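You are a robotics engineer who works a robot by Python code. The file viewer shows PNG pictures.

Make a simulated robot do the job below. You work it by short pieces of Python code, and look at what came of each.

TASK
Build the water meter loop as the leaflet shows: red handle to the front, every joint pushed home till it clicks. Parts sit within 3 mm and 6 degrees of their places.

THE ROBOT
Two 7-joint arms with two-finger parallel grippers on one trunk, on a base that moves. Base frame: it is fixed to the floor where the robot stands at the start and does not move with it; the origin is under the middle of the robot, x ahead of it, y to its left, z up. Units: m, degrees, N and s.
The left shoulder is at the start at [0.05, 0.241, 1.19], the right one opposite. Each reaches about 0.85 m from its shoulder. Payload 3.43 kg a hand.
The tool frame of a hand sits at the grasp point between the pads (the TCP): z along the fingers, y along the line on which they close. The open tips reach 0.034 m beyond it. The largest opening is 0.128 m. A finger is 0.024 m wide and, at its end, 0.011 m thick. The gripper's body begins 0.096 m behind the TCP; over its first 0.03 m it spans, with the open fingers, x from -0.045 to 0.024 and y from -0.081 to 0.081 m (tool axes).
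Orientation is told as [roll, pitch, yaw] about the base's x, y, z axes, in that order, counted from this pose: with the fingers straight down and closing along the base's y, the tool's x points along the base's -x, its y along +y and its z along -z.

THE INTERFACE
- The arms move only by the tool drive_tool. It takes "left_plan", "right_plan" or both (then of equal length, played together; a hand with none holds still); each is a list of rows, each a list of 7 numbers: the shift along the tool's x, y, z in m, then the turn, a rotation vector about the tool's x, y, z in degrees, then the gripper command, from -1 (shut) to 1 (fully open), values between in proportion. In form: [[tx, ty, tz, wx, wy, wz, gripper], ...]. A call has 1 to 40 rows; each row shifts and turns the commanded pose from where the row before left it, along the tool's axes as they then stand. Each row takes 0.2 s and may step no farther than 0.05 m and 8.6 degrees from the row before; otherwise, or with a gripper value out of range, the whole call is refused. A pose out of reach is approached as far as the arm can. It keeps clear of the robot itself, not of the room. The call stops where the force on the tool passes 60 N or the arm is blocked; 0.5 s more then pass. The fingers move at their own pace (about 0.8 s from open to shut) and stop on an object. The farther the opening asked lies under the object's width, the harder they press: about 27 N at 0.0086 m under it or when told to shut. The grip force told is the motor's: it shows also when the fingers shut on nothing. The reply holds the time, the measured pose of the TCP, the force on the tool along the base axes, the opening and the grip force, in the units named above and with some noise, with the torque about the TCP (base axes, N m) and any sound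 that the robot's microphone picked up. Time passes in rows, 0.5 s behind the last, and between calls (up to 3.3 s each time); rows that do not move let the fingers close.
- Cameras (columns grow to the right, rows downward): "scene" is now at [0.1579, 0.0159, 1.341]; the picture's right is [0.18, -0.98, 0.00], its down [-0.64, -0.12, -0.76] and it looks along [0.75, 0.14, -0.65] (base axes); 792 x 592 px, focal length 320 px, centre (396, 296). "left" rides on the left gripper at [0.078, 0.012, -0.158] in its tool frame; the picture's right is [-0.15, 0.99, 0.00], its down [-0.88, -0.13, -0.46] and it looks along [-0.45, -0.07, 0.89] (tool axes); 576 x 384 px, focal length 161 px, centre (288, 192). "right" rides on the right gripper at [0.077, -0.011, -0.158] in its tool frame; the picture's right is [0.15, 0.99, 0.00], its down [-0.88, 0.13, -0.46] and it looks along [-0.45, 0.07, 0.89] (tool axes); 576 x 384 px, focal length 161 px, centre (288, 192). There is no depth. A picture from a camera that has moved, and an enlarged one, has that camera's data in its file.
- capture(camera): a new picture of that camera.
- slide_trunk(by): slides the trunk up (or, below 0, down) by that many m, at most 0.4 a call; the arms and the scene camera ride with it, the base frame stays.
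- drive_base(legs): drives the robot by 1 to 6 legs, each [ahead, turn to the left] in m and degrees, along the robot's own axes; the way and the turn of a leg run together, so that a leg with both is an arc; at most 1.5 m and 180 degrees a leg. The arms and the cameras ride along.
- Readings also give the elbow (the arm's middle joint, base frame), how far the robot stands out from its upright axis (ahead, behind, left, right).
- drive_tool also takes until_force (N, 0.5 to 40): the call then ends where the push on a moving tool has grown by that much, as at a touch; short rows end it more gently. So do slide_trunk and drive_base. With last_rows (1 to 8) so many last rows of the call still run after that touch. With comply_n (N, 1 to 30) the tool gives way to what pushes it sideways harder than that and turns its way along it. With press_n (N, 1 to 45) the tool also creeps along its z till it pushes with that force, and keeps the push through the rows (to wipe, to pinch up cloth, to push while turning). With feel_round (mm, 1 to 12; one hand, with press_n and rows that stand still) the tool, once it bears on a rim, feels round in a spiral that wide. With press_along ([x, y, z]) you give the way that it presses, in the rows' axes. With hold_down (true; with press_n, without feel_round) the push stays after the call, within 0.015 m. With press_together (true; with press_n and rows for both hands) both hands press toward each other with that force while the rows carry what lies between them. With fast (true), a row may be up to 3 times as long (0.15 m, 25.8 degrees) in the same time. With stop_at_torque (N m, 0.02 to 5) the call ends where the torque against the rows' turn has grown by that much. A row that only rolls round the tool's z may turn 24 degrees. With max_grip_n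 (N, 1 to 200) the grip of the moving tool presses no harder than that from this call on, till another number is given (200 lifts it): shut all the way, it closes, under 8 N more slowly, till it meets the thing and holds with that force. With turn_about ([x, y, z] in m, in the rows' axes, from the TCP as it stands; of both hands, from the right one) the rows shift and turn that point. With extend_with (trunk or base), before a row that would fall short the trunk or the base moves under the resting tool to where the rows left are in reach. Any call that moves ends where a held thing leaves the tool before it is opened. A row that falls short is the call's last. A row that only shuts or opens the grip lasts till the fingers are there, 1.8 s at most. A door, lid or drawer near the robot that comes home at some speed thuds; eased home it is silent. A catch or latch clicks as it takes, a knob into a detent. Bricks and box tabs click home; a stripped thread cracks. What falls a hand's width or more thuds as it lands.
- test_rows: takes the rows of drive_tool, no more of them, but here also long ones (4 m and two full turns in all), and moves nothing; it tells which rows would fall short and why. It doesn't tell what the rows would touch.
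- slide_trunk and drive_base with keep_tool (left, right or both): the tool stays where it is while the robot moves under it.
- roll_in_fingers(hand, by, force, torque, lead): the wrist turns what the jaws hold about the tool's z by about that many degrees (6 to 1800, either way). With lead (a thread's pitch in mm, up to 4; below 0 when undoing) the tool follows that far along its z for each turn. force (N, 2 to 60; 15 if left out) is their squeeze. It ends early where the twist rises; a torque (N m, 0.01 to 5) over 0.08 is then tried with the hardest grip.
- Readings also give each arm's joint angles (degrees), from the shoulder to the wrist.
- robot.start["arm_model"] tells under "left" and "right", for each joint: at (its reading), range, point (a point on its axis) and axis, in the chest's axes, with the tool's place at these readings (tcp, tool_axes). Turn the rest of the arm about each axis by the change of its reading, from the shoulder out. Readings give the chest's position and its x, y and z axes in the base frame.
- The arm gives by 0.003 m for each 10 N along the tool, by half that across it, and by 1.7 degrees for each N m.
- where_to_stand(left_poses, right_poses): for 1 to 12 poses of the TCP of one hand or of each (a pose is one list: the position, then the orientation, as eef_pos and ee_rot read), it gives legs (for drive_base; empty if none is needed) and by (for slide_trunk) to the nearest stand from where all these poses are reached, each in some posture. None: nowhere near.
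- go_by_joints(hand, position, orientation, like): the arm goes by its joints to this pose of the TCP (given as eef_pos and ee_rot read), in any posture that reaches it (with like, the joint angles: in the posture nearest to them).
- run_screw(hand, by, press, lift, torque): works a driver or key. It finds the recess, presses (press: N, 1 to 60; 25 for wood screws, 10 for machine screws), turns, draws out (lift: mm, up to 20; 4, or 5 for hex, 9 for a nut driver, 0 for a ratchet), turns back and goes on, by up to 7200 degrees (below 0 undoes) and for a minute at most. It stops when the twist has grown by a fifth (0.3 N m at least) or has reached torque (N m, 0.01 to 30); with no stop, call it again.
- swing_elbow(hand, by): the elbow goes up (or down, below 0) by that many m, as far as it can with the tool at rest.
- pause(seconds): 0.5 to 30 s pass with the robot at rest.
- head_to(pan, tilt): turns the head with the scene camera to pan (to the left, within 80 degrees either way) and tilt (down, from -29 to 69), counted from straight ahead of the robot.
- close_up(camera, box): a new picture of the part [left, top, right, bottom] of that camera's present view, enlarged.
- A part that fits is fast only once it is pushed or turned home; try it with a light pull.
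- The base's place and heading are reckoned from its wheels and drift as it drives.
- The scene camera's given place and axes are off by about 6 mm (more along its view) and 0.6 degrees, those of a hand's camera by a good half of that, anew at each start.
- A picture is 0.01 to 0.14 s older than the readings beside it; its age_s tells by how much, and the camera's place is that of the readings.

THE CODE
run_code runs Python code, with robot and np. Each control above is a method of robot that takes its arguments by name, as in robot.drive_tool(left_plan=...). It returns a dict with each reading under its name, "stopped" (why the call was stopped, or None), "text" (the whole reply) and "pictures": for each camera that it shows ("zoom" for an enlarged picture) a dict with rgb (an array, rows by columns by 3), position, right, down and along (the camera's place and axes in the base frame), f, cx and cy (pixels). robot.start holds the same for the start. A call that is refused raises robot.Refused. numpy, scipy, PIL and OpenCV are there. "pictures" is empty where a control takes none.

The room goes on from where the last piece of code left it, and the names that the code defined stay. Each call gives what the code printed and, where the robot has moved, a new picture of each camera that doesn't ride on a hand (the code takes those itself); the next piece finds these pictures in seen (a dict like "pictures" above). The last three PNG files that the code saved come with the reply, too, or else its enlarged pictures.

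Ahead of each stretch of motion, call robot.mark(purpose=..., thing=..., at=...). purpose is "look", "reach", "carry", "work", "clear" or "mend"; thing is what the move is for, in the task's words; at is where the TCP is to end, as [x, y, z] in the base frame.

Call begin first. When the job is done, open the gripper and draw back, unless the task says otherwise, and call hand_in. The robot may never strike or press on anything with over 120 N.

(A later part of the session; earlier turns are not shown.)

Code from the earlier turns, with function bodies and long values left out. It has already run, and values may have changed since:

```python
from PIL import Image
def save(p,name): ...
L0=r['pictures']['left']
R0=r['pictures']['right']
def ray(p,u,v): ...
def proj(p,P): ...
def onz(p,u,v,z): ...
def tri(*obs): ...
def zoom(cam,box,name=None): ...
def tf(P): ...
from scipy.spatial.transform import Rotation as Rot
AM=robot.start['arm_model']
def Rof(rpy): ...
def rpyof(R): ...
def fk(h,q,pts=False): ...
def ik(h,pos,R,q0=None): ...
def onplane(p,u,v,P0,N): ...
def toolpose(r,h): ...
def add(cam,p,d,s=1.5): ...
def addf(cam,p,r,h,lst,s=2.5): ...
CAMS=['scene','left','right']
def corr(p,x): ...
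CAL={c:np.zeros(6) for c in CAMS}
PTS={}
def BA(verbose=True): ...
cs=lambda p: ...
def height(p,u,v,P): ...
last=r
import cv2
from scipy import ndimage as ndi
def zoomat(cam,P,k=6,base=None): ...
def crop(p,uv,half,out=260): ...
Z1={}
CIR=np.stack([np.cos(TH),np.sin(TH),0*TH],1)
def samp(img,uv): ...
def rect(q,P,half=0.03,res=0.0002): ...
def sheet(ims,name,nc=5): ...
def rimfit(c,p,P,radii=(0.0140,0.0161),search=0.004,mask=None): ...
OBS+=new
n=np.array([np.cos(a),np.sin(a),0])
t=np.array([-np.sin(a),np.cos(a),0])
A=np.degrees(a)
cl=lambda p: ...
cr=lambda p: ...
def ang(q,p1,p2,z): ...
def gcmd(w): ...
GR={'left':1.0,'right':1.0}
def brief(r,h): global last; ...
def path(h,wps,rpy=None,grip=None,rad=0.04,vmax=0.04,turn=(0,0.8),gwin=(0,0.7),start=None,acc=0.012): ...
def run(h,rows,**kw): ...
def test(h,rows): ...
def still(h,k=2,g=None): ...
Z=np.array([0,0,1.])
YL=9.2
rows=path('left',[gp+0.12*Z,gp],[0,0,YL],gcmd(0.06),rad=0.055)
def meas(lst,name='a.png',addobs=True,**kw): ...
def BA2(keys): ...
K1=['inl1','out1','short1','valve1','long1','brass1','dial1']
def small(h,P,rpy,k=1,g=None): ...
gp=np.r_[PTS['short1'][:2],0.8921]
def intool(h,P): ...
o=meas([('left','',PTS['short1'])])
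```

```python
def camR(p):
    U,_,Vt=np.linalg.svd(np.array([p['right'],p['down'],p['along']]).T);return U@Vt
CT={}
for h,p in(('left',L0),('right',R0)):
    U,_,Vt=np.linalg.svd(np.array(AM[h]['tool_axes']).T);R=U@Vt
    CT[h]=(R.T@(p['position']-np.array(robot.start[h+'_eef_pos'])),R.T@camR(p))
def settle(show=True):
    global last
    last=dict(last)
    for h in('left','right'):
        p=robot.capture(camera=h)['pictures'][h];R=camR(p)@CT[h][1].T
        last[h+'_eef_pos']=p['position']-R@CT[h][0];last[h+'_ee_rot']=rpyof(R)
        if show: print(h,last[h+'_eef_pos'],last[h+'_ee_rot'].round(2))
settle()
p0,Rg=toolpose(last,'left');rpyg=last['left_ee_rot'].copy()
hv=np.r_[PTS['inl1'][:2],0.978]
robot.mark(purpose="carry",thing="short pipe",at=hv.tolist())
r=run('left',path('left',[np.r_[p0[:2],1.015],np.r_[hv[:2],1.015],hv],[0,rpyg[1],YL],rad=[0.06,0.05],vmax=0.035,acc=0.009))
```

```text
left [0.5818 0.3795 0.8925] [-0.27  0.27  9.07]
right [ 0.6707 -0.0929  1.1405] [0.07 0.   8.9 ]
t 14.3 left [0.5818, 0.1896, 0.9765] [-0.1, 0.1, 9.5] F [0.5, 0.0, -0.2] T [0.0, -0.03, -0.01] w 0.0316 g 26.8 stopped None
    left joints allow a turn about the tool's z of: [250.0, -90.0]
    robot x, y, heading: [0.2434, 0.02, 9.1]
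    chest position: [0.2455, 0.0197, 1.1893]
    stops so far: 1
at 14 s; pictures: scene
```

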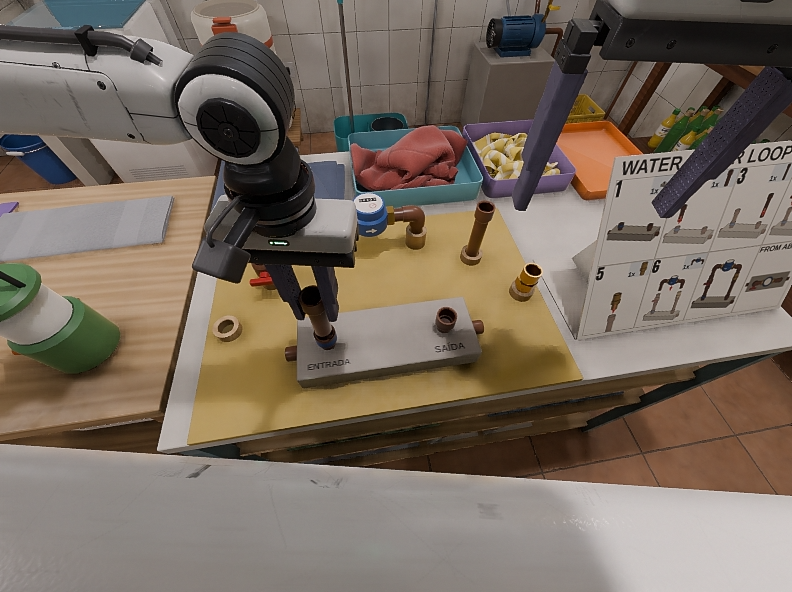

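```python
settle()
def overlay(c,p,circs,up=1):
    q=corr(p,CAL[c]);im=np.ascontiguousarray(cv2.resize(p['rgb'],None,fx=up,fy=up,interpolation=cv2.INTER_CUBIC))
    im=(255*(im/255.)**0.7).astype(np.uint8)
    for P,r_,col in circs:
        for u,v in proj(q,P+r_*CIR[::2])*up:
            if 0<=v<im.shape[0] and 0<=u<im.shape[1]: im[int(v),int(u)]=col
    return im
def check(h,top,length,sock,name='a.png'):
    p0,R=toolpose(last,h);T=p0+R@np.array(top);B=T-length*Z
    circs=[(T,0.016,(0,255,0)),(B,0.0125,(0,255,255)),(sock,0.016,(255,255,0)),(sock,0.014,(255,255,0))]
    ps=zoomat('scene',(B+0.02*Z));ph=zoomat(h,B+0.02*Z,k=5)
    Image.fromarray(np.hstack([overlay('scene',ps,circs),overlay(h,ph,circs,592/384)])).save(name);print('tip',B,'tip-sock',((B-sock)*1000).round(1));return ps,ph
ps,ph=check('left',[0,0.0003,-0.009],0.09,PTS['inl1'])
```

```text
left [0.5809 0.1897 0.9764] [-0.08  0.05  9.63]
right [ 0.6708 -0.0929  1.1405] [0.07 0.   8.9 ]
tip [0.5809 0.19   0.8954] tip-sock [-0.1 -1.5  8.7]
at 14 s; pictures: a.png
```

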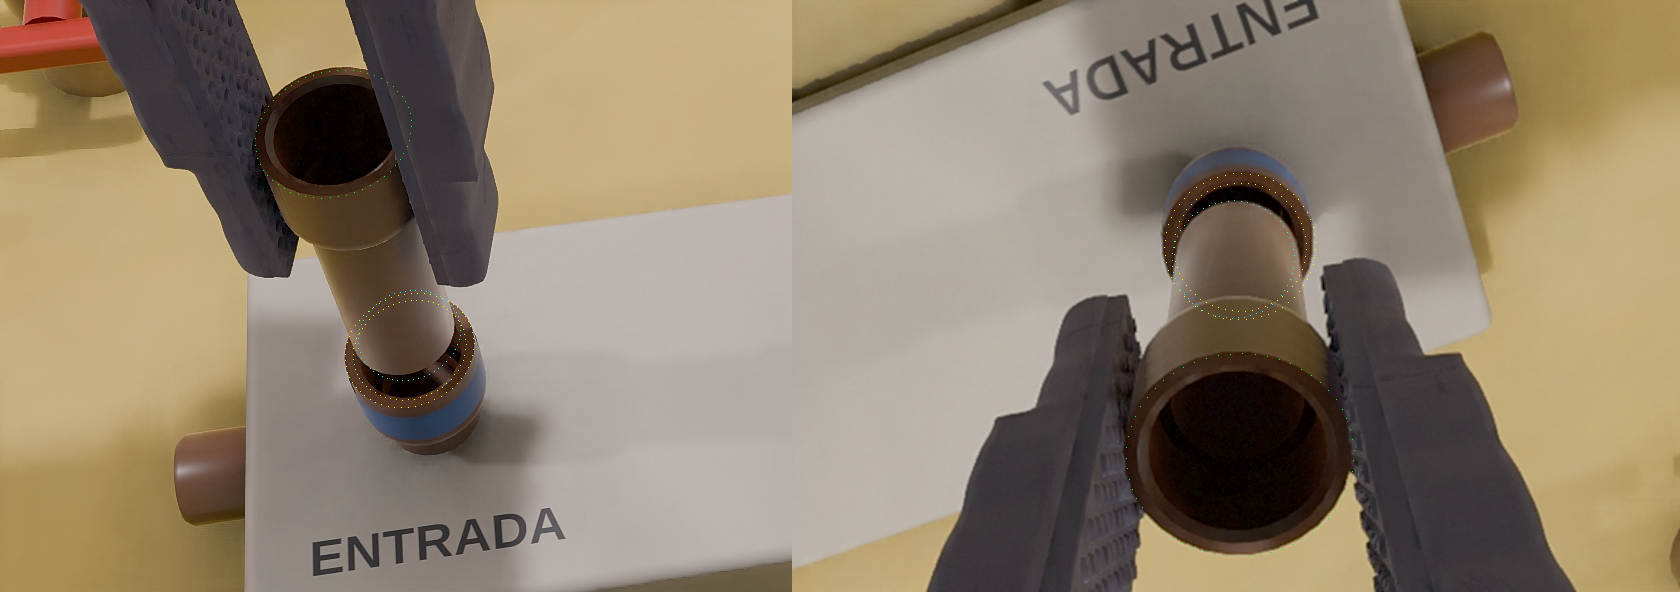

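```python
p0,_=toolpose(last,'left')
robot.mark(purpose="work",thing="short pipe",at=[0.581,0.191,0.943])
rows=small('left',p0+[0,0.0012,-0.005],None,1)+[[0,0,0.003,0,0,0,-1]]*11
r=run('left',rows,until_force=8)
```

```text
t 17.2 left [0.5811, 0.191, 0.9489] [-0.3, 0.0, 9.6] F [1.4, -0.4, 0.5] T [0.01, 0.01, 0.01] w 0.0316 g 26.8 stopped stopped in row 12 (left hand): the force on the tool changed by as much as was asked; the commanded pose now lies on the row's line, as far along as the tool got
    left joints allow a turn about the tool's z of: [250.0, -90.0]
    robot x, y, heading: [0.2434, 0.02, 9.1]
    chest position: [0.2455, 0.0196, 1.1893]
    heard: snap
    stops so far: 1
    stopped in row 12 (left hand): the force on the tool changed by as much as was asked; the commanded pose now lies on the row's line, as far along as the tool got
at 17 s; pictures: scene
```

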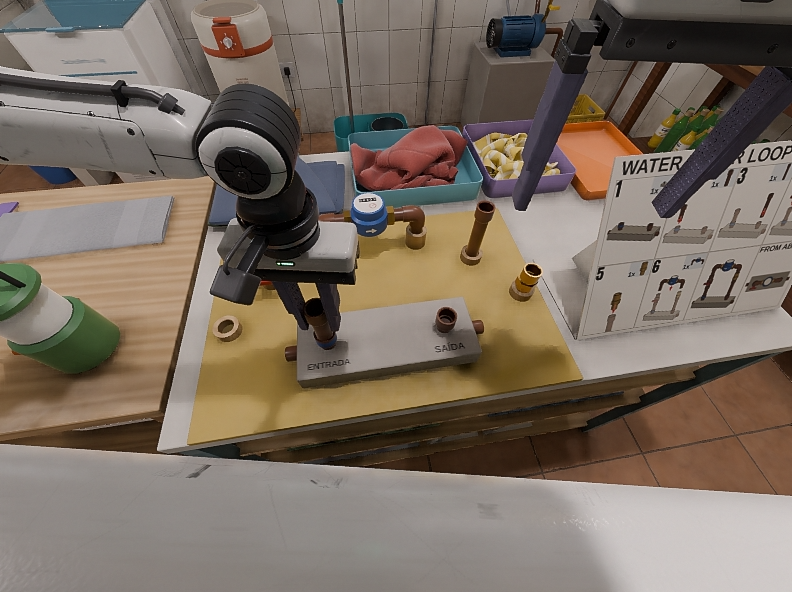

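```python
settle();p0,_=toolpose(last,'left')
o=meas([(c,'',p0+0.009*Z) for c in CAMS if c!='right'])
print(tri(*[(corr(p,CAL[c]),*proj(corr(p,CAL[c]),Pc)) for (c,k),(p,Pc) in o.items()]))
ims=[]
for c,k,kk in(('scene','out','out1'),('scene','inl','inl1'),('left','valve','valve1')):
    p=Z1[c,k];im=overlay(c,p,[(PTS[kk]-0.020*Z,0.0127,(0,255,0)),(PTS[kk]-0.024*Z,0.0127,(255,0,0))],4)
    u,v=(proj(corr(p,CAL[c]),PTS[kk])*4).astype(int);ims.append(im[v-270:v+270,u-270:u+270])
sheet(ims,'b.png',3)
```

```text
left [0.5807 0.1907 0.9477] [-0.36 -0.09  9.67]
right [ 0.6707 -0.093   1.1405] [0.07 0.01 8.89]
scene  [0.5814 0.1918 0.9567] d [0.7 1.1 0. ] [13.87 15.95]
left  [0.5804 0.1907 0.9567] d [-0.3 -0.   0. ] [13.9  15.99]
(array([0.5795, 0.1906, 0.9594]), [0.0004120611686770998, 0.0004120611686773215])
at 17 s; pictures: a.png, b.png
```

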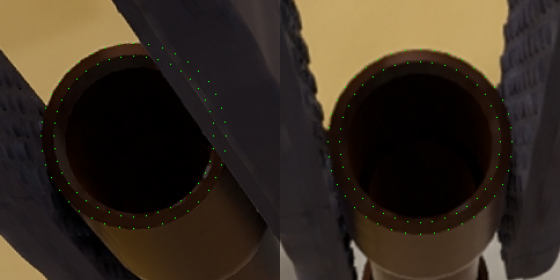

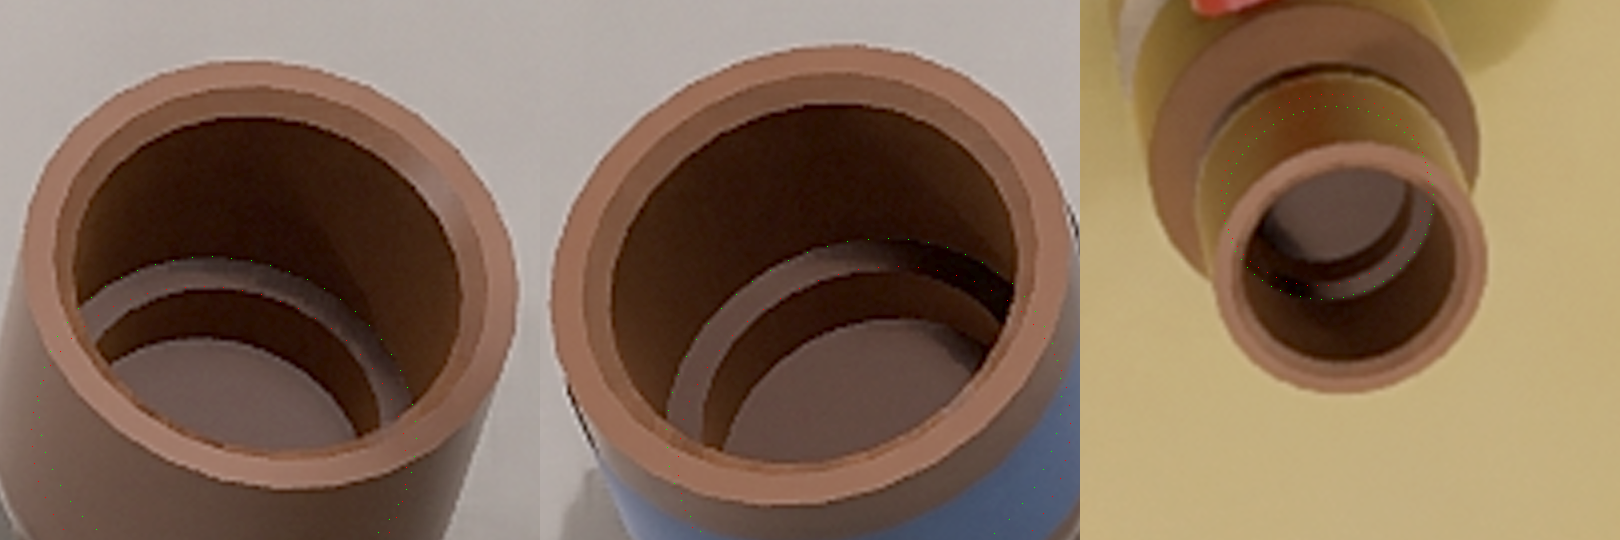

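```python
robot.mark(purpose="work",thing="short pipe",at=[0.581,0.191,0.947])
r=run('left',[[0,0,0.0025,0,0,0,-1]]*2+still('left',2))
r=run('left',[[0,0,-0.0025,0,0,0,-1]]*3+still('left',2))
```

```text
t 18.1 left [0.5811, 0.1909, 0.9488] [0.0, 0.0, 9.7] F [1.6, 1.7, 12.5] T [-0.15, 0.08, 0.01] w 0.0316 g 26.8 stopped None
    left_mean force: [1.48, 1.92, 12.11]
    right_mean force: [0.13, -0.47, 0.19]
    left joints allow a turn about the tool's z of: [250.0, -90.0]
    robot x, y, heading: [0.2434, 0.02, 9.1]
    chest position: [0.245, 0.0196, 1.1895]
    stops so far: 1
t 19.2 left [0.581, 0.191, 0.9488] [0.0, 0.0, 9.7] F [3.7, -1.5, -5.4] T [-0.12, -0.09, 0.02] w 0.0316 g 26.8 stopped None
    left_mean force: [3.71, -2.17, -4.59]
    right_mean force: [0.03, -0.12, -0.2]
    left joints allow a turn about the tool's z of: [250.0, -90.0]
    robot x, y, heading: [0.2434, 0.0199, 9.1]
    chest position: [0.2458, 0.0196, 1.1897]
    stops so far: 1
at 19 s; pictures: scene
```

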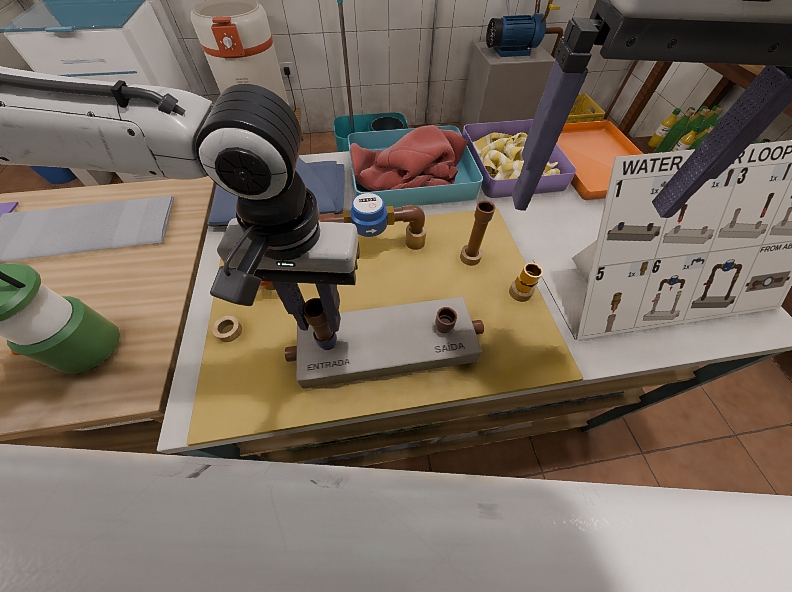

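```python
rr=last
settle();last=rr
print(rr['right_eef_pos'],rr['right_ee_rot'])
c_=robot.capture(camera='left');print(c_.keys(),c_['text'])
p0,_=toolpose(last,'left')
gv=PTS['valve1']+0.008*Z
rowsL=still('left',1,gcmd(0.06));GR['left']=gcmd(0.06)
rowsL+=path('left',[np.r_[p0[:2],1.05],np.r_[gv[:2],1.03],gv],[0,0,A],rad=[0.055,0.07]);GR['left']=-1
test('left',rowsL)
YR=A
gl=PTS['long1']-0.008*Z
rowsR=path('right',[np.r_[gl[:2],1.09],gl],[0,0,YR],gcmd(0.06),rad=0.08,gwin=(0,0.4));test('right',rowsR)
def trace(h,rows):
    p,R=toolpose(last,h);out=[]
    for w in rows:
        p=p+R@np.array(w[:3]);R=R@Rot.from_rotvec(w[3:6],degrees=True).as_matrix();out.append((p,R,w[6]))
    return out
for p,R,g in trace('right',rowsR): print(tf(p),tf(p+R@[0,-((g+1)*0.032+0.02),0.034]),tf(p+R@[0,-0.104,0.11]))
```

```text
left [0.5811 0.1916 0.9484] [-0.19 -0.11  9.64]
right [ 0.6715 -0.0914  1.1389] [0.14 0.08 8.99]
[0.672, -0.0931, 1.1415] [0.2, 0.0, 8.9]
dict_keys(['stopped', 'text', 'taken', 'pictures']) taken
14 rows: every row is in reach
12 rows: every row is in reach
[-0.0153 -0.203   1.14  ] [-0.031  -0.2782  1.1058] [-0.0365 -0.3044  1.0297]
[ 0.0011 -0.2027  1.1356] [-0.0118 -0.2712  1.1014] [-0.018  -0.3046  1.0253]
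[ 0.0285 -0.2022  1.1282] [ 0.0184 -0.264   1.094 ] [ 0.0119 -0.3046  1.0179]
[ 0.065  -0.2015  1.1183] [ 0.0576 -0.2566  1.0842] [ 0.0512 -0.3043  1.0081]
[ 0.1013 -0.2008  1.1081] [ 0.0961 -0.2505  1.074 ] [ 0.0905 -0.3041  0.9979]
[ 0.1347 -0.2002  1.0906] [ 0.1309 -0.25    1.0566] [ 0.1268 -0.3038  0.9805]
[ 0.1585 -0.1998  1.0617] [ 0.156  -0.2497  1.0276] [ 0.1533 -0.3036  0.9516]
[ 0.1686 -0.1996  1.0255] [ 0.1672 -0.2496  0.9914] [ 0.1658 -0.3035  0.9154]
[ 0.1694 -0.1996  0.9877] [ 0.1689 -0.2496  0.9537] [ 0.1685 -0.3036  0.8777]
[ 0.1694 -0.1996  0.9593] [ 0.1694 -0.2496  0.9253] [ 0.1694 -0.3036  0.8493]
[ 0.1694 -0.1996  0.9423] [ 0.1694 -0.2496  0.9083] [ 0.1694 -0.3036  0.8323]
[ 0.1694 -0.1996  0.9366] [ 0.1694 -0.2496  0.9026] [ 0.1694 -0.3036  0.8266]
at 19 s; pictures: scene
```

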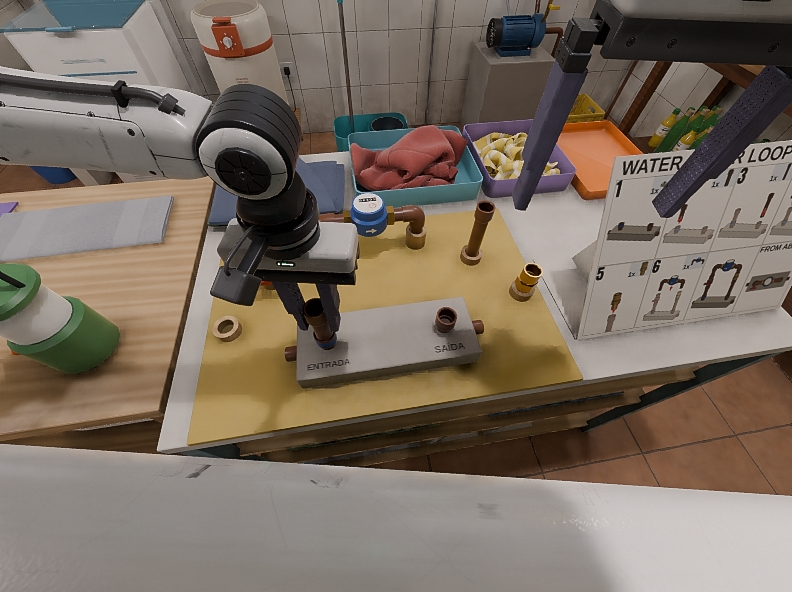

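```python
wv=PTS['valve1']+0.09*Z
rowsL=still('left',2,gcmd(0.06));GR['left']=gcmd(0.06)
rowsL+=path('left',[np.r_[p0[:2],1.045],np.r_[wv[:2],1.035],wv],[0,0,A],rad=[0.045,0.04])
robot.mark(purpose="clear",thing="short pipe",at=wv.tolist())
r=run('left',rowsL)
def cmp():
    global last
    rr=last;settle(False)
    for h in('left','right'): print(h,rr[h+'_eef_pos'],'pic-read',((last[h+'_eef_pos']-rr[h+'_eef_pos'])*1000).round(1),(last[h+'_ee_rot']-rr[h+'_ee_rot']).round(2))
    last=rr
cmp()
robot.mark(purpose="reach",thing="long pipe",at=gl.tolist())
r=run('right',path('right',[np.r_[gl[:2],1.09],gl],[0,0,YR],gcmd(0.06),rad=0.08,gwin=(0,0.4)))
cmp()
```

```text
t 23.2 left [0.7003, 0.3499, 0.9968] [-0.1, -0.2, 21.3] F [0.2, 0.0, 0.1] T [-0.01, -0.02, -0.01] w 0.0594 g 0.1 stopped None
    left joints allow a turn about the tool's z of: [230.0, -110.0]
    robot x, y, heading: [0.2434, 0.02, 9.1]
    chest position: [0.2438, 0.0205, 1.1894]
    stops so far: 1
left [0.7003, 0.3499, 0.9968] pic-read [-0.8  0.4  0.3] [-0.11  0.06 -0.18]
right [0.6714, -0.0929, 1.1411] pic-read [-1.4 -0.3 -0.7] [-0.16  0.04 -0.03]
t 25.9 right [0.8462, -0.0193, 0.9365] [-0.1, 0.0, 21.6] F [-0.3, 0.0, -0.1] T [0.01, -0.01, 0.0] w 0.0595 g 0.1 stopped None
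    right joints allow a turn about the tool's z of: [140.0, -200.0]
    robot x, y, heading: [0.2434, 0.02, 9.1]
    chest position: [0.2451, 0.0208, 1.189]
    stops so far: 1
left [0.7003, 0.3497, 0.9971] pic-read [-0.7  0.4  0.4] [-0.14  0.04 -0.17]
right [0.8462, -0.0193, 0.9365] pic-read [ 0.2 -0.7 -1.2] [-0.07 -0.    0.02]
at 26 s; pictures: scene
```

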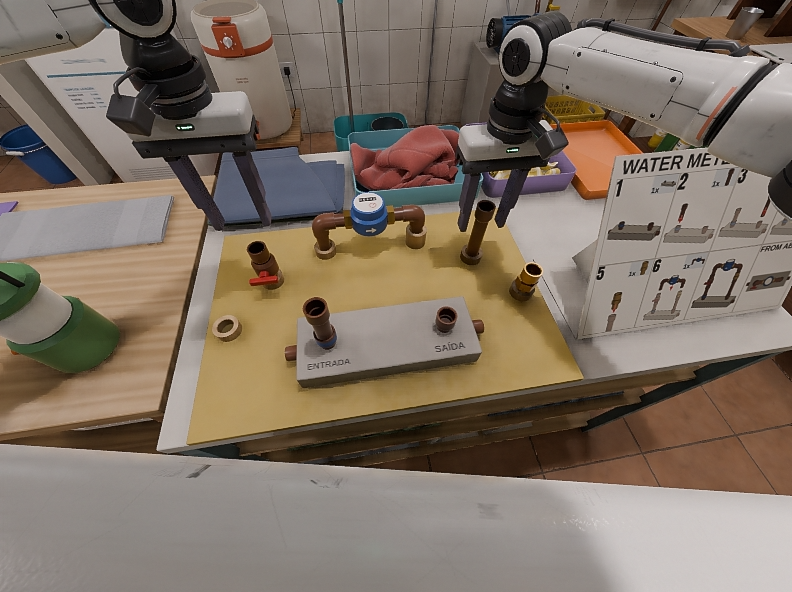

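```python
cmp()
PTS['stop']=PTS['inl1']+0.070*Z
o=meas([('right','long1',PTS['long1']),('right','out1',PTS['out1']),('right','brass1',PTS['brass1']),('right','stop',PTS['stop']),('left','valve1',PTS['valve1']),('left','stop',PTS['stop']),('scene','stop',PTS['stop']),('scene','out1',PTS['out1']),('scene','long1',PTS['long1']),('scene','valve1',PTS['valve1'])],addobs=False)
print(seen['scene']['position'],seen['scene']['along'])
```

```text
left [0.7003, 0.3497, 0.9971] pic-read [-0.7  0.4  0.4] [-0.14  0.04 -0.17]
right [0.8462, -0.0193, 0.9365] pic-read [ 0.2 -0.7 -1.2] [-0.07 -0.    0.02]
right long1 [ 0.848  -0.0205  0.9446] d [ 0.5 -0.5  0. ] [13.93 16.02]
right out1 [0.6523 0.014  0.8865] d [ 1.4 -1.   0. ] [13.98 16.08]
right brass1 [ 0.7813 -0.1218  0.8801] d [ 1.3 -0.1  0. ] [13.95 16.05]
right stop [0.5838 0.1922 0.9567] d [2.7 0.7 0. ] [13.86 15.94]
left valve1 [0.7002 0.3514 0.9059] d [0.2 0.2 0. ] [13.97 16.06]
left stop [0.5806 0.1914 0.9567] d [-0.4 -0.1  0. ] [14.07 16.18]
scene stop [0.5815 0.1916 0.9567] d [0.4 0.1 0. ] [14.03 16.13]
scene out1 [0.6509 0.0149 0.8865] d [-0.1 -0.   0. ] [14.04 16.15]
scene long1 [ 0.8475 -0.02    0.9446] d [-0. -0.  0.] [13.97 16.06]
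scene valve1 [0.6999 0.3512 0.9059] d [-0.1 -0.1  0. ] [13.94 16.04]
[0.3871 0.0465 1.3172] [ 0.5472  0.1181 -0.8286]
at 26 s; pictures: a.png
```

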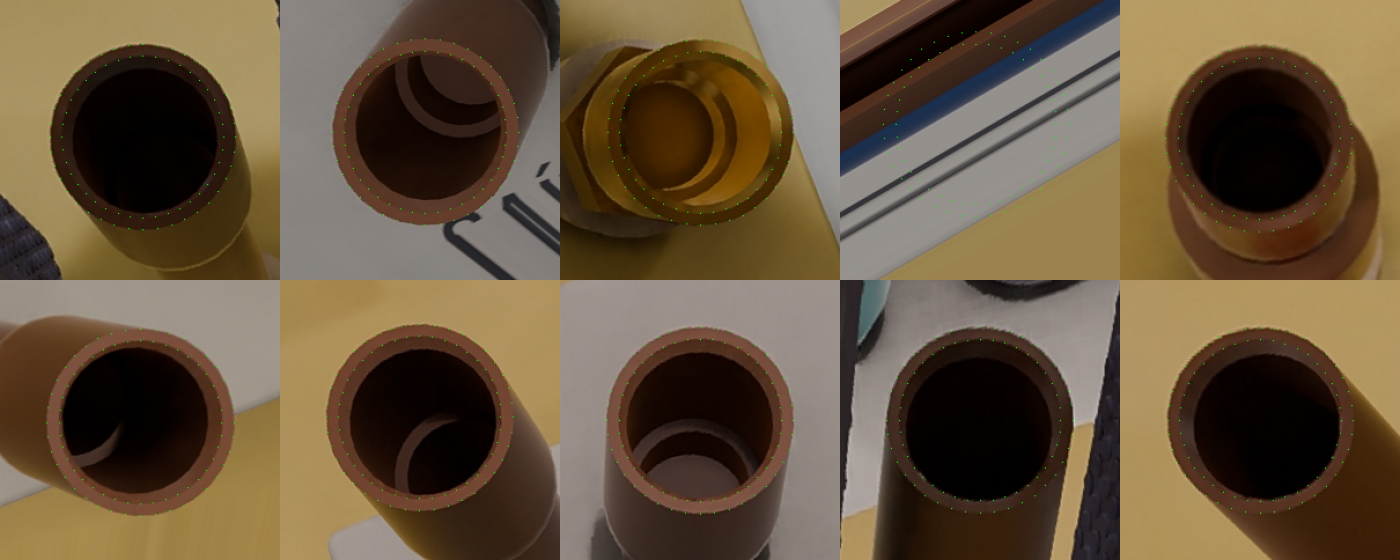

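```python
def fixpose(c,p):
    if c=='scene': return p
    P,R=toolpose(last,c);q=dict(p);q['position']=P+R@CT[c][0];q['right'],q['down'],q['along']=(R@CT[c][1]).T;return q
_zoomat=zoomat
def zoomat(cam,P,k=6,base=None): return fixpose(cam,_zoomat(cam,P,k,base))
gl=np.array([0.848,-0.0196,0.9365])
robot.mark(purpose="reach",thing="long pipe",at=gl.tolist())
r=run('right',small('right',gl,None,1,gcmd(0.04))+still('right',2,-1))
o=meas([('right','',PTS['long1'])]);top=intool('right',o['right',''][1]);print(top)
assert 0.029<r['right_grip_width']<0.034 and np.abs(top[:2]).max()<0.002
p0,_=toolpose(last,'right')
hv=np.r_[PTS['out1'][:2]+[0.0002,0],0.8866+0.134-0.008+0.010]
robot.mark(purpose="carry",thing="long pipe",at=hv.tolist())
r=run('right',path('right',[np.r_[p0[:2],1.06],np.r_[hv[:2],1.06],hv],None,rad=[0.06,0.05],vmax=0.035,acc=0.009))
ps,ph=check('right',top,0.134,PTS['out1'])
```

```text
t 27.0 right [0.848, -0.0186, 0.9367] [-0.1, 0.0, 21.6] F [0.1, -0.6, 0.0] T [0.0, 0.01, 0.01] w 0.031 g 26.8 stopped None
    left_mean force: [-0.48, 0.16, 0.19]
    right_mean force: [0.23, -0.49, 0.53]
    right joints allow a turn about the tool's z of: [140.0, -200.0]
    robot x, y, heading: [0.2434, 0.02, 9.1]
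    chest position: [0.2451, 0.0208, 1.189]
    stops so far: 1
right  [ 0.8483 -0.0186  0.9446] d [0.8 1.3 0. ] [14.04 16.15]
[-0.0003 -0.0002 -0.0079]
t 30.1 right [0.6522, 0.0131, 1.0235] [-0.1, 0.0, 21.6] F [0.0, -0.2, -0.1] T [-0.03, -0.02, 0.0] w 0.031 g 26.9 stopped None
    right joints allow a turn about the tool's z of: [140.0, -240.0]
    robot x, y, heading: [0.2434, 0.02, 9.1]
    chest position: [0.2452, 0.0204, 1.1897]
    stops so far: 1
tip [0.6525 0.0131 0.8974] tip-sock [ 1.6 -1.9 11. ]
at 30 s; pictures: scene, a.png
```

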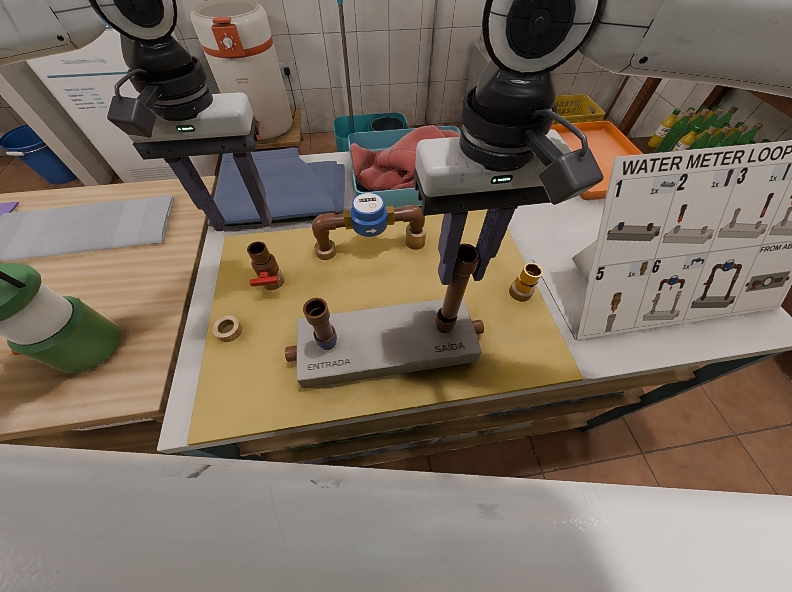

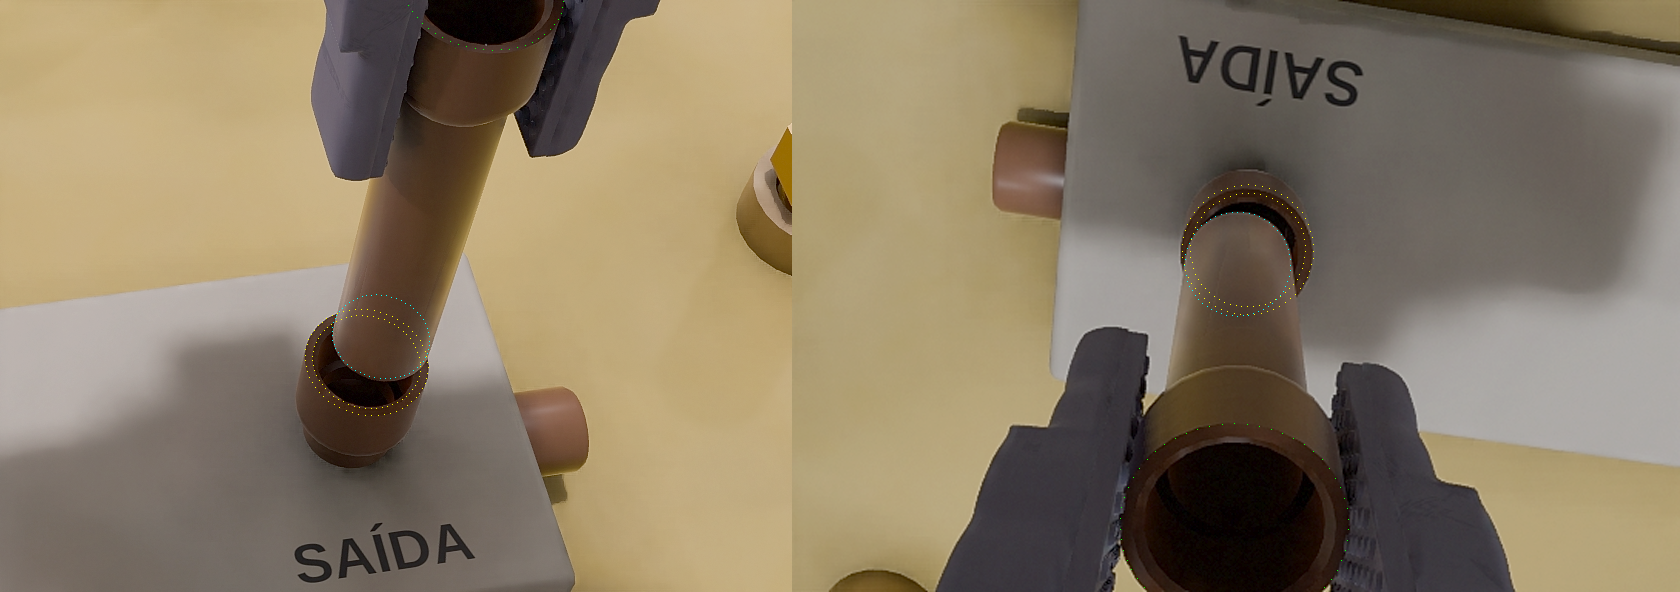

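```python
p0,_=toolpose(last,'right')
robot.mark(purpose="work",thing="long pipe",at=[0.651,0.015,0.992])
rows=small('right',p0+[-0.0009,0.0018,-0.006],None,1)+[[0,0,0.003,0,0,0,-1]]*12
r=run('right',rows,until_force=12)
```

```text
t 33.2 right [0.6513, 0.0154, 0.993] [-0.1, -0.1, 21.6] F [0.3, -0.7, 0.3] T [-0.04, -0.02, -0.01] w 0.031 g 26.9 stopped stopped in row 13 (right hand): the force on the tool changed by as much as was asked; the commanded pose now lies on the row's line, as far along as the tool got
    right joints allow a turn about the tool's z of: [100.0, -240.0]
    robot x, y, heading: [0.2434, 0.02, 9.1]
    chest position: [0.245, 0.0203, 1.1895]
    heard: snap
    stops so far: 1
    stopped in row 13 (right hand): the force on the tool changed by as much as was asked; the commanded pose now lies on the row's line, as far along as the tool got
at 33 s; pictures: scene
```

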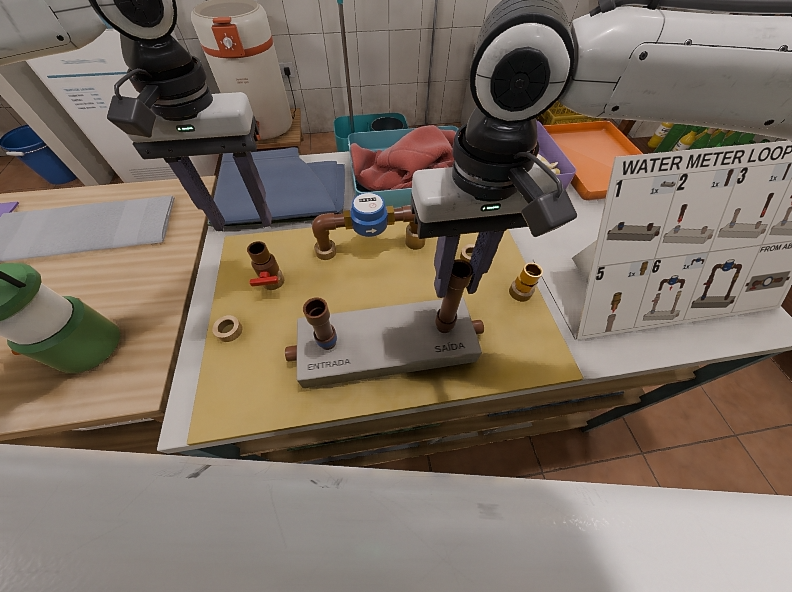

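```python
def pull(h,thing,d=0.003):
    z0=last[h+'_eef_pos'][2]
    robot.mark(purpose="work",thing=thing,at=list(map(float,last[h+'_eef_pos'])))
    r=run(h,[[0,0,-d/2,0,0,0,-1]]*2+still(h,2))
    fz=r[h+'_mean force'][2];dz=r[h+'_eef_pos'][2]-z0;print('pull',fz,dz);return fz<-3 and dz<0.001
ok=pull('right','long pipe');assert ok
p0,_=toolpose(last,'right');YB=A-80
wb=PTS['brass1']+0.13*Z
rowsR=still('right',2,gcmd(0.06));GR['right']=gcmd(0.06)
rowsR+=path('right',[np.r_[p0[:2],1.095],np.r_[wb[:2],1.085],wb],[0,0,YB],rad=[0.045,0.06],turn=(0.15,0.95))
tr=test('right',rowsR);assert 'every row' in tr['text']
robot.mark(purpose="clear",thing="long pipe",at=wb.tolist())
r=run('right',rowsR);print(r['right_elbow'],r['right_joint angles'])
PTS['ltop']=PTS['out1']+0.1143*Z
o=meas([('right','brass1',PTS['brass1']),('scene','ltop',PTS['ltop']),('right','ltop',PTS['ltop']),('scene','stop',PTS['stop']),('left','stop',PTS['stop']),('left','valve1',PTS['valve1'])],addobs=False)
```

```text
t 34.1 right [0.6514, 0.0154, 0.993] [0.0, 0.0, 21.6] F [-0.1, -0.2, -8.9] T [0.07, -0.05, -0.01] w 0.031 g 26.5 stopped None
    left_mean force: [-0.25, 0.03, -0.37]
    right_mean force: [-0.17, 0.95, -7.87]
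    right joints allow a turn about the tool's z of: [100.0, -240.0]
    robot x, y, heading: [0.2434, 0.02, 9.1]
    chest position: [0.2457, 0.0204, 1.1896]
    stops so far: 1
pull -7.87 0.0
17 rows: every row is in reach
t 38.7 right [0.7812, -0.1223, 1.0108] [-0.2, -0.2, -58.4] F [0.1, -0.3, 0.1] T [-0.03, -0.04, 0.02] w 0.0598 g 0.0 stopped None
    right joints allow a turn about the tool's z of: [60.0, -280.0]
    robot x, y, heading: [0.2434, 0.02, 9.1]
    chest position: [0.2441, 0.0188, 1.1913]
    stops so far: 1
[0.602, -0.3604, 1.2438] [102.2, 41.5, -97.4, 89.7, 99.0, -91.0, 115.1]
right brass1 [ 0.7817 -0.1225  0.8801] d [ 1.7 -0.9  0. ] [14.01 16.11]
scene ltop [0.6521 0.0148 1.0008] d [ 1.2 -0.2  0. ] [14.03 16.14]
right ltop [0.6522 0.0114 1.0008] d [ 1.3 -3.6  0. ] [13.81 15.88]
scene stop [0.5814 0.1915 0.9567] d [0.4 0.  0. ] [14.  16.1]
left stop [0.582  0.1913 0.9567] d [ 1.  -0.3  0. ] [14.01 16.11]
left valve1 [0.7008 0.3513 0.9059] d [ 0.9 -0.   0. ] [13.95 16.05]
at 39 s; pictures: scene, a.png
```

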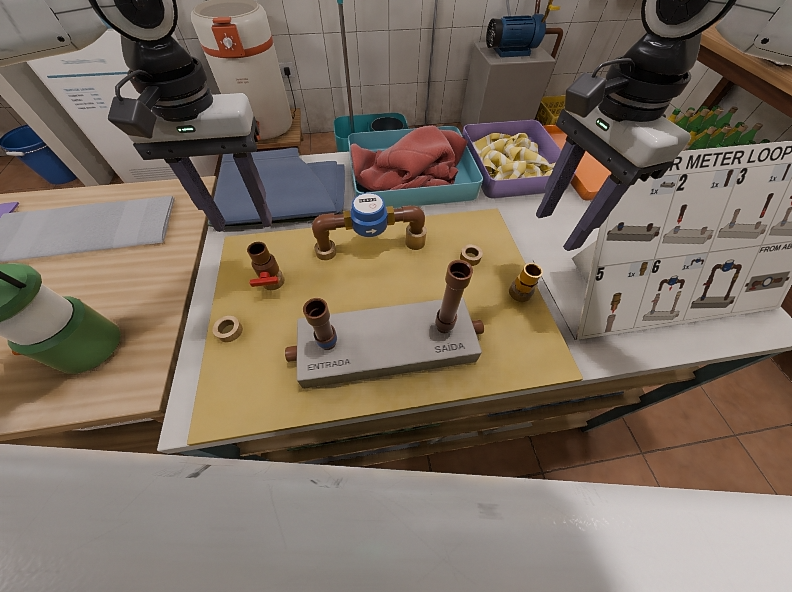

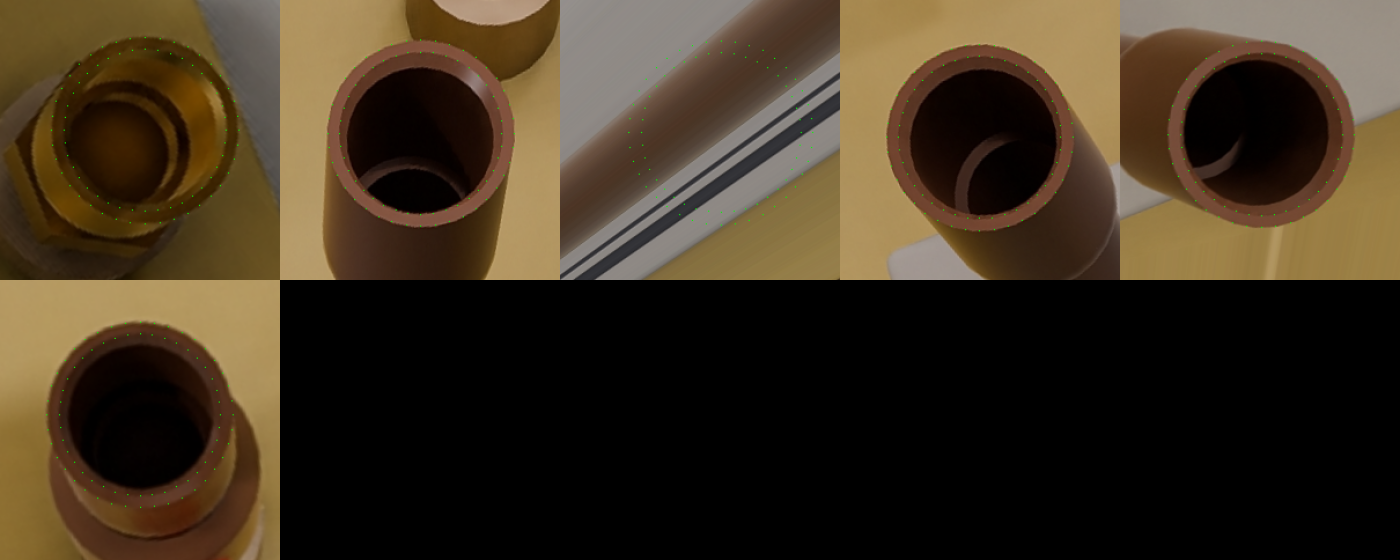

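```python
V=np.array([0.7006,0.3513,0.9059]);B=np.array([0.7812,-0.122,0.8801])
p=zoomat('scene',V-0.04*Z);im1=overlay('scene',p,[(V-0.023*Z,0.016,(0,255,0)),(V-0.028*Z,0.016,(0,255,255)),(V-0.033*Z,0.0215,(255,255,0))],2)[250:1000,450:1150]
p=zoomat('scene',B-0.03*Z);im2=overlay('scene',p,[(B-0.023*Z,0.016,(0,255,0)),(B-0.028*Z,0.019,(0,255,255)),(B-0.046*Z,0.019,(255,0,255))],2)[250:1000,450:1150]
sheet([im1,im2],'a.png',2)
```

```text
at 39 s; pictures: a.png
```

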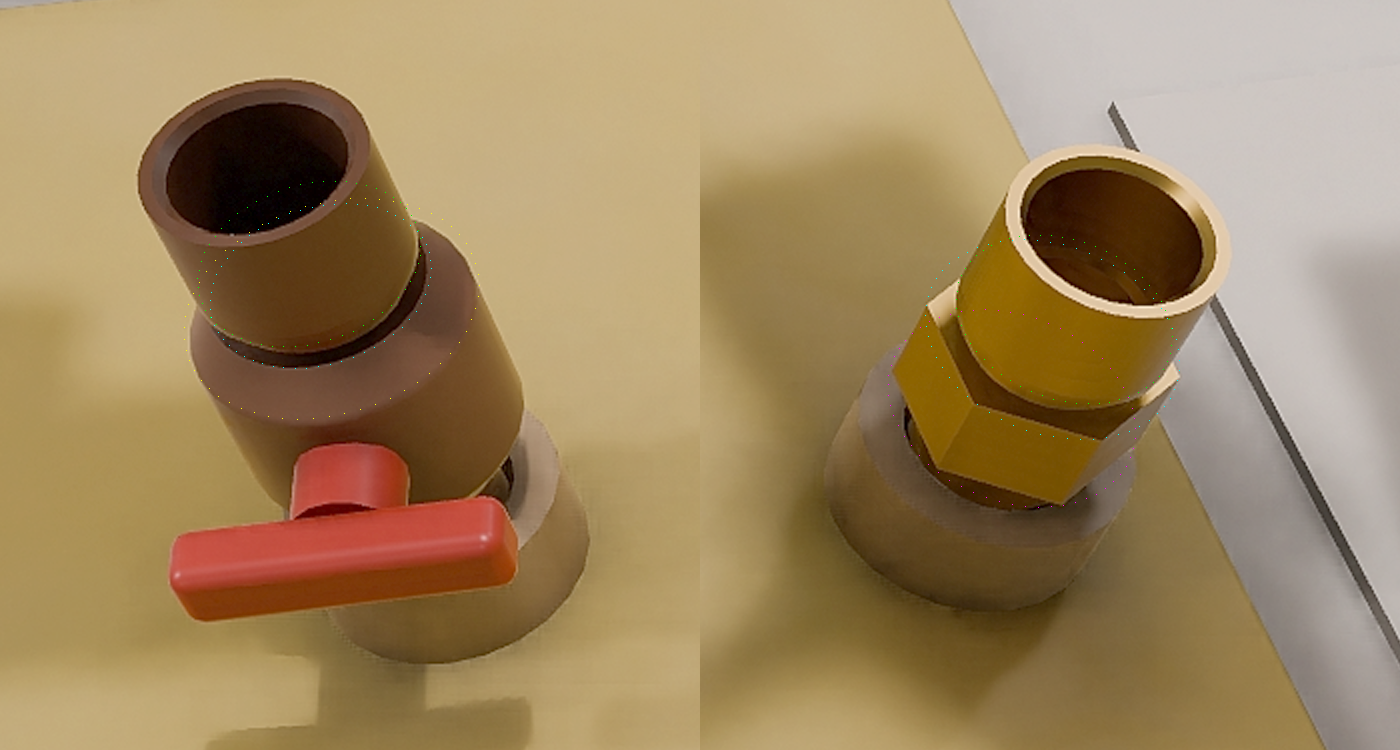

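```python
gv=V+0.010*Z
robot.mark(purpose="reach",thing="valve with red handle",at=gv.tolist())
r=run('left',path('left',[gv],[0,0,A],gcmd(0.05)))
o=meas([('left','',V)]);top=intool('left',o['left',''][1]);print(top)
assert np.abs(top[:2]).max()<0.004
gv=o['left',''][1]+0.010*Z
r=run('left',small('left',gv,None,1,gcmd(0.04))+still('left',2,-1))
o=meas([('left','',V)]);top=intool('left',o['left',''][1]);print(top)
```

```text
t 40.2 left [0.6999, 0.3516, 0.9156] [0.0, -0.1, 21.3] F [-0.9, 0.6, 0.3] T [0.01, 0.02, -0.02] w 0.0506 g 0.1 stopped None
    left joints allow a turn about the tool's z of: [230.0, -110.0]
    robot x, y, heading: [0.2434, 0.02, 9.1]
    chest position: [0.244, 0.0188, 1.1913]
    stops so far: 1
left  [0.7008 0.3507 0.9059] d [ 0.2 -0.6  0. ] [13.95 16.04]
[-0.0005 -0.0011  0.0097]
t 41.3 left [0.6996, 0.3523, 0.9165] [0.0, 0.0, 21.3] F [-0.1, -0.3, -0.2] T [0.03, 0.0, -0.03] w 0.0314 g 27.3 stopped None
    left_mean force: [-0.13, 0.12, 0.01]
    right_mean force: [-0.22, 0.1, -0.19]
    left joints allow a turn about the tool's z of: [230.0, -110.0]
    robot x, y, heading: [0.2434, 0.02, 9.1]
    chest position: [0.244, 0.0188, 1.1913]
    stops so far: 1
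left  [0.7    0.3525 0.9059] d [-0.6  1.2  0. ] [13.92 16.  ]
[-0.0005  0.0001  0.0106]
at 41 s; pictures: scene, a.png
```

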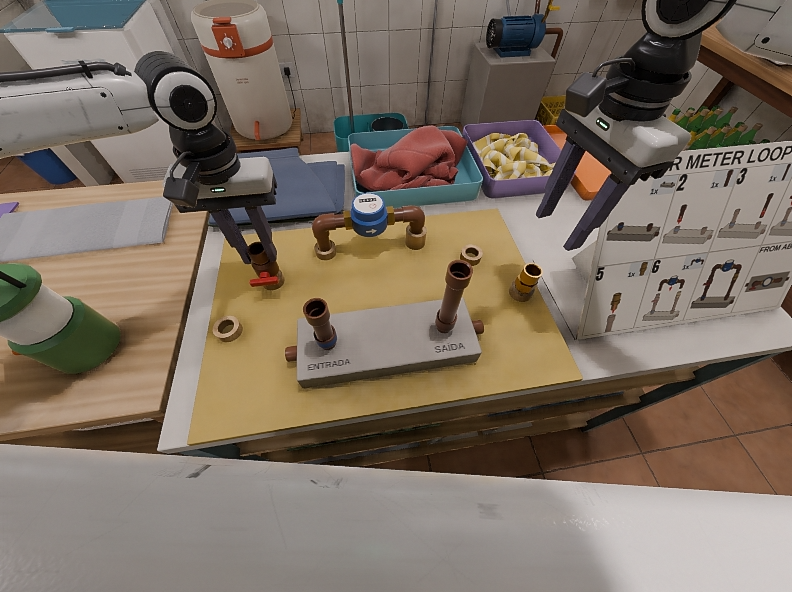

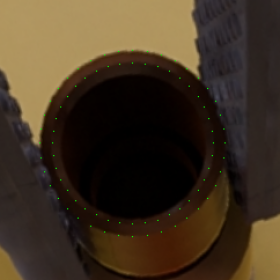

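```python
PTS['stop']=np.array([0.5814,0.1914,0.957]);PTS['ltop']=np.array([0.6517,0.015,1.001])
p0,_=toolpose(last,'left')
hv=PTS['stop']+[-0.0004,0,0.1056+0.010]
rows=path('left',[np.r_[p0[:2],1.10],np.r_[hv[:2],1.11],hv],None,rad=[0.09,0.05],vmax=0.035,acc=0.009)
tr=test('left',rows);assert 'every row' in tr['text']
robot.mark(purpose="carry",thing="valve with red handle",at=hv.tolist())
r=run('left',rows)
ps,ph=check('left',top,0.095,PTS['stop'])
def handle_angle(c,p,z):
    q=corr(p,CAL[c]);im,g=rect(q,np.r_[PTS['stop'][:2],z]-0.035*n,0.04)
    m=(im[...,0]>2.3*im[...,1])&(im[...,0]>70)&(im[...,1]<1.35*im[...,2]+5)
    lab,k=ndi.label(m);m=lab==(np.argmax(np.bincount(lab.ravel())[1:])+1);m=ndi.binary_fill_holes(m)
    I,J=np.nonzero(m);nn=g[I]*n[0]+g[J]*n[1];tt=g[I]*t[0]+g[J]*t[1];tc=(tt.min()+tt.max())/2
    bs=np.arange(tc-0.017,tc+0.017,0.001);e=[nn[np.abs(tt-b)<0.0005].min() for b in bs]
    return -np.degrees(np.arctan(np.polyfit(bs,e,1)[0]))
zh=last['left_eef_pos'][2]-0.0106-0.05
print('handle off',handle_angle('scene',ps,zh),handle_angle('left',ph,zh))
```

```text
15 rows: every row is in reach
t 44.6 left [0.5834, 0.1885, 1.0729] [0.0, 0.0, 21.3] F [-0.8, 0.5, 0.1] T [0.0, 0.0, -0.04] w 0.0314 g 27.4 stopped None
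    left joints allow a turn about the tool's z of: [270.0, -110.0]
    robot x, y, heading: [0.2434, 0.02, 9.1]
    chest position: [0.2454, 0.0199, 1.1901]
    stops so far: 1
tip [0.5838 0.1887 0.9673] tip-sock [ 2.4 -2.7 10.3]
handle off -0.0006396591421801421 0.03481339095948863
at 45 s; pictures: scene, a.png
```

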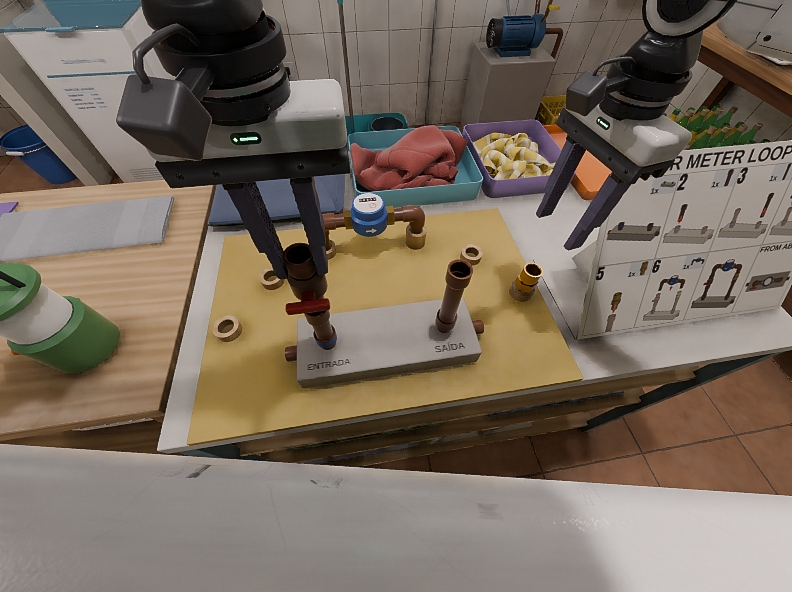

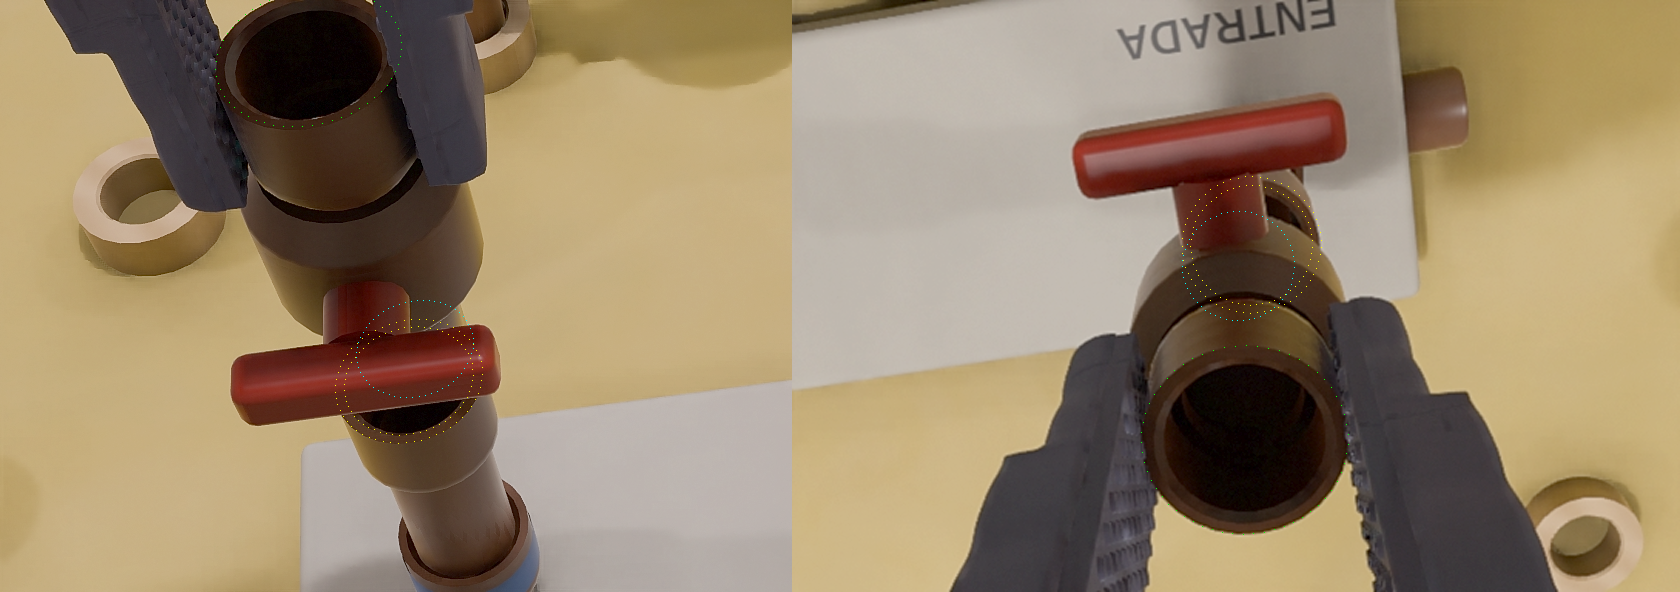

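```python
p0,R=toolpose(last,'left');T=p0+R@top
circs=[(T,0.016,(0,255,0)),(T-0.033*Z,0.0215,(255,255,0)),(T-0.063*Z,0.0215,(0,255,255)),(T-0.095*Z,0.0125,(255,0,255))]
pr=zoomat('right',T-0.06*Z,k=3)
Image.fromarray(np.hstack([overlay('scene',ps,circs,2)[:1000,350:1100],overlay('left',ph,circs,3)[100:1100,500:1200]])).save('a.png')
Image.fromarray(overlay('right',pr,circs,2)).save('b.png')
```

```text
at 45 s; pictures: a.png, b.png
```

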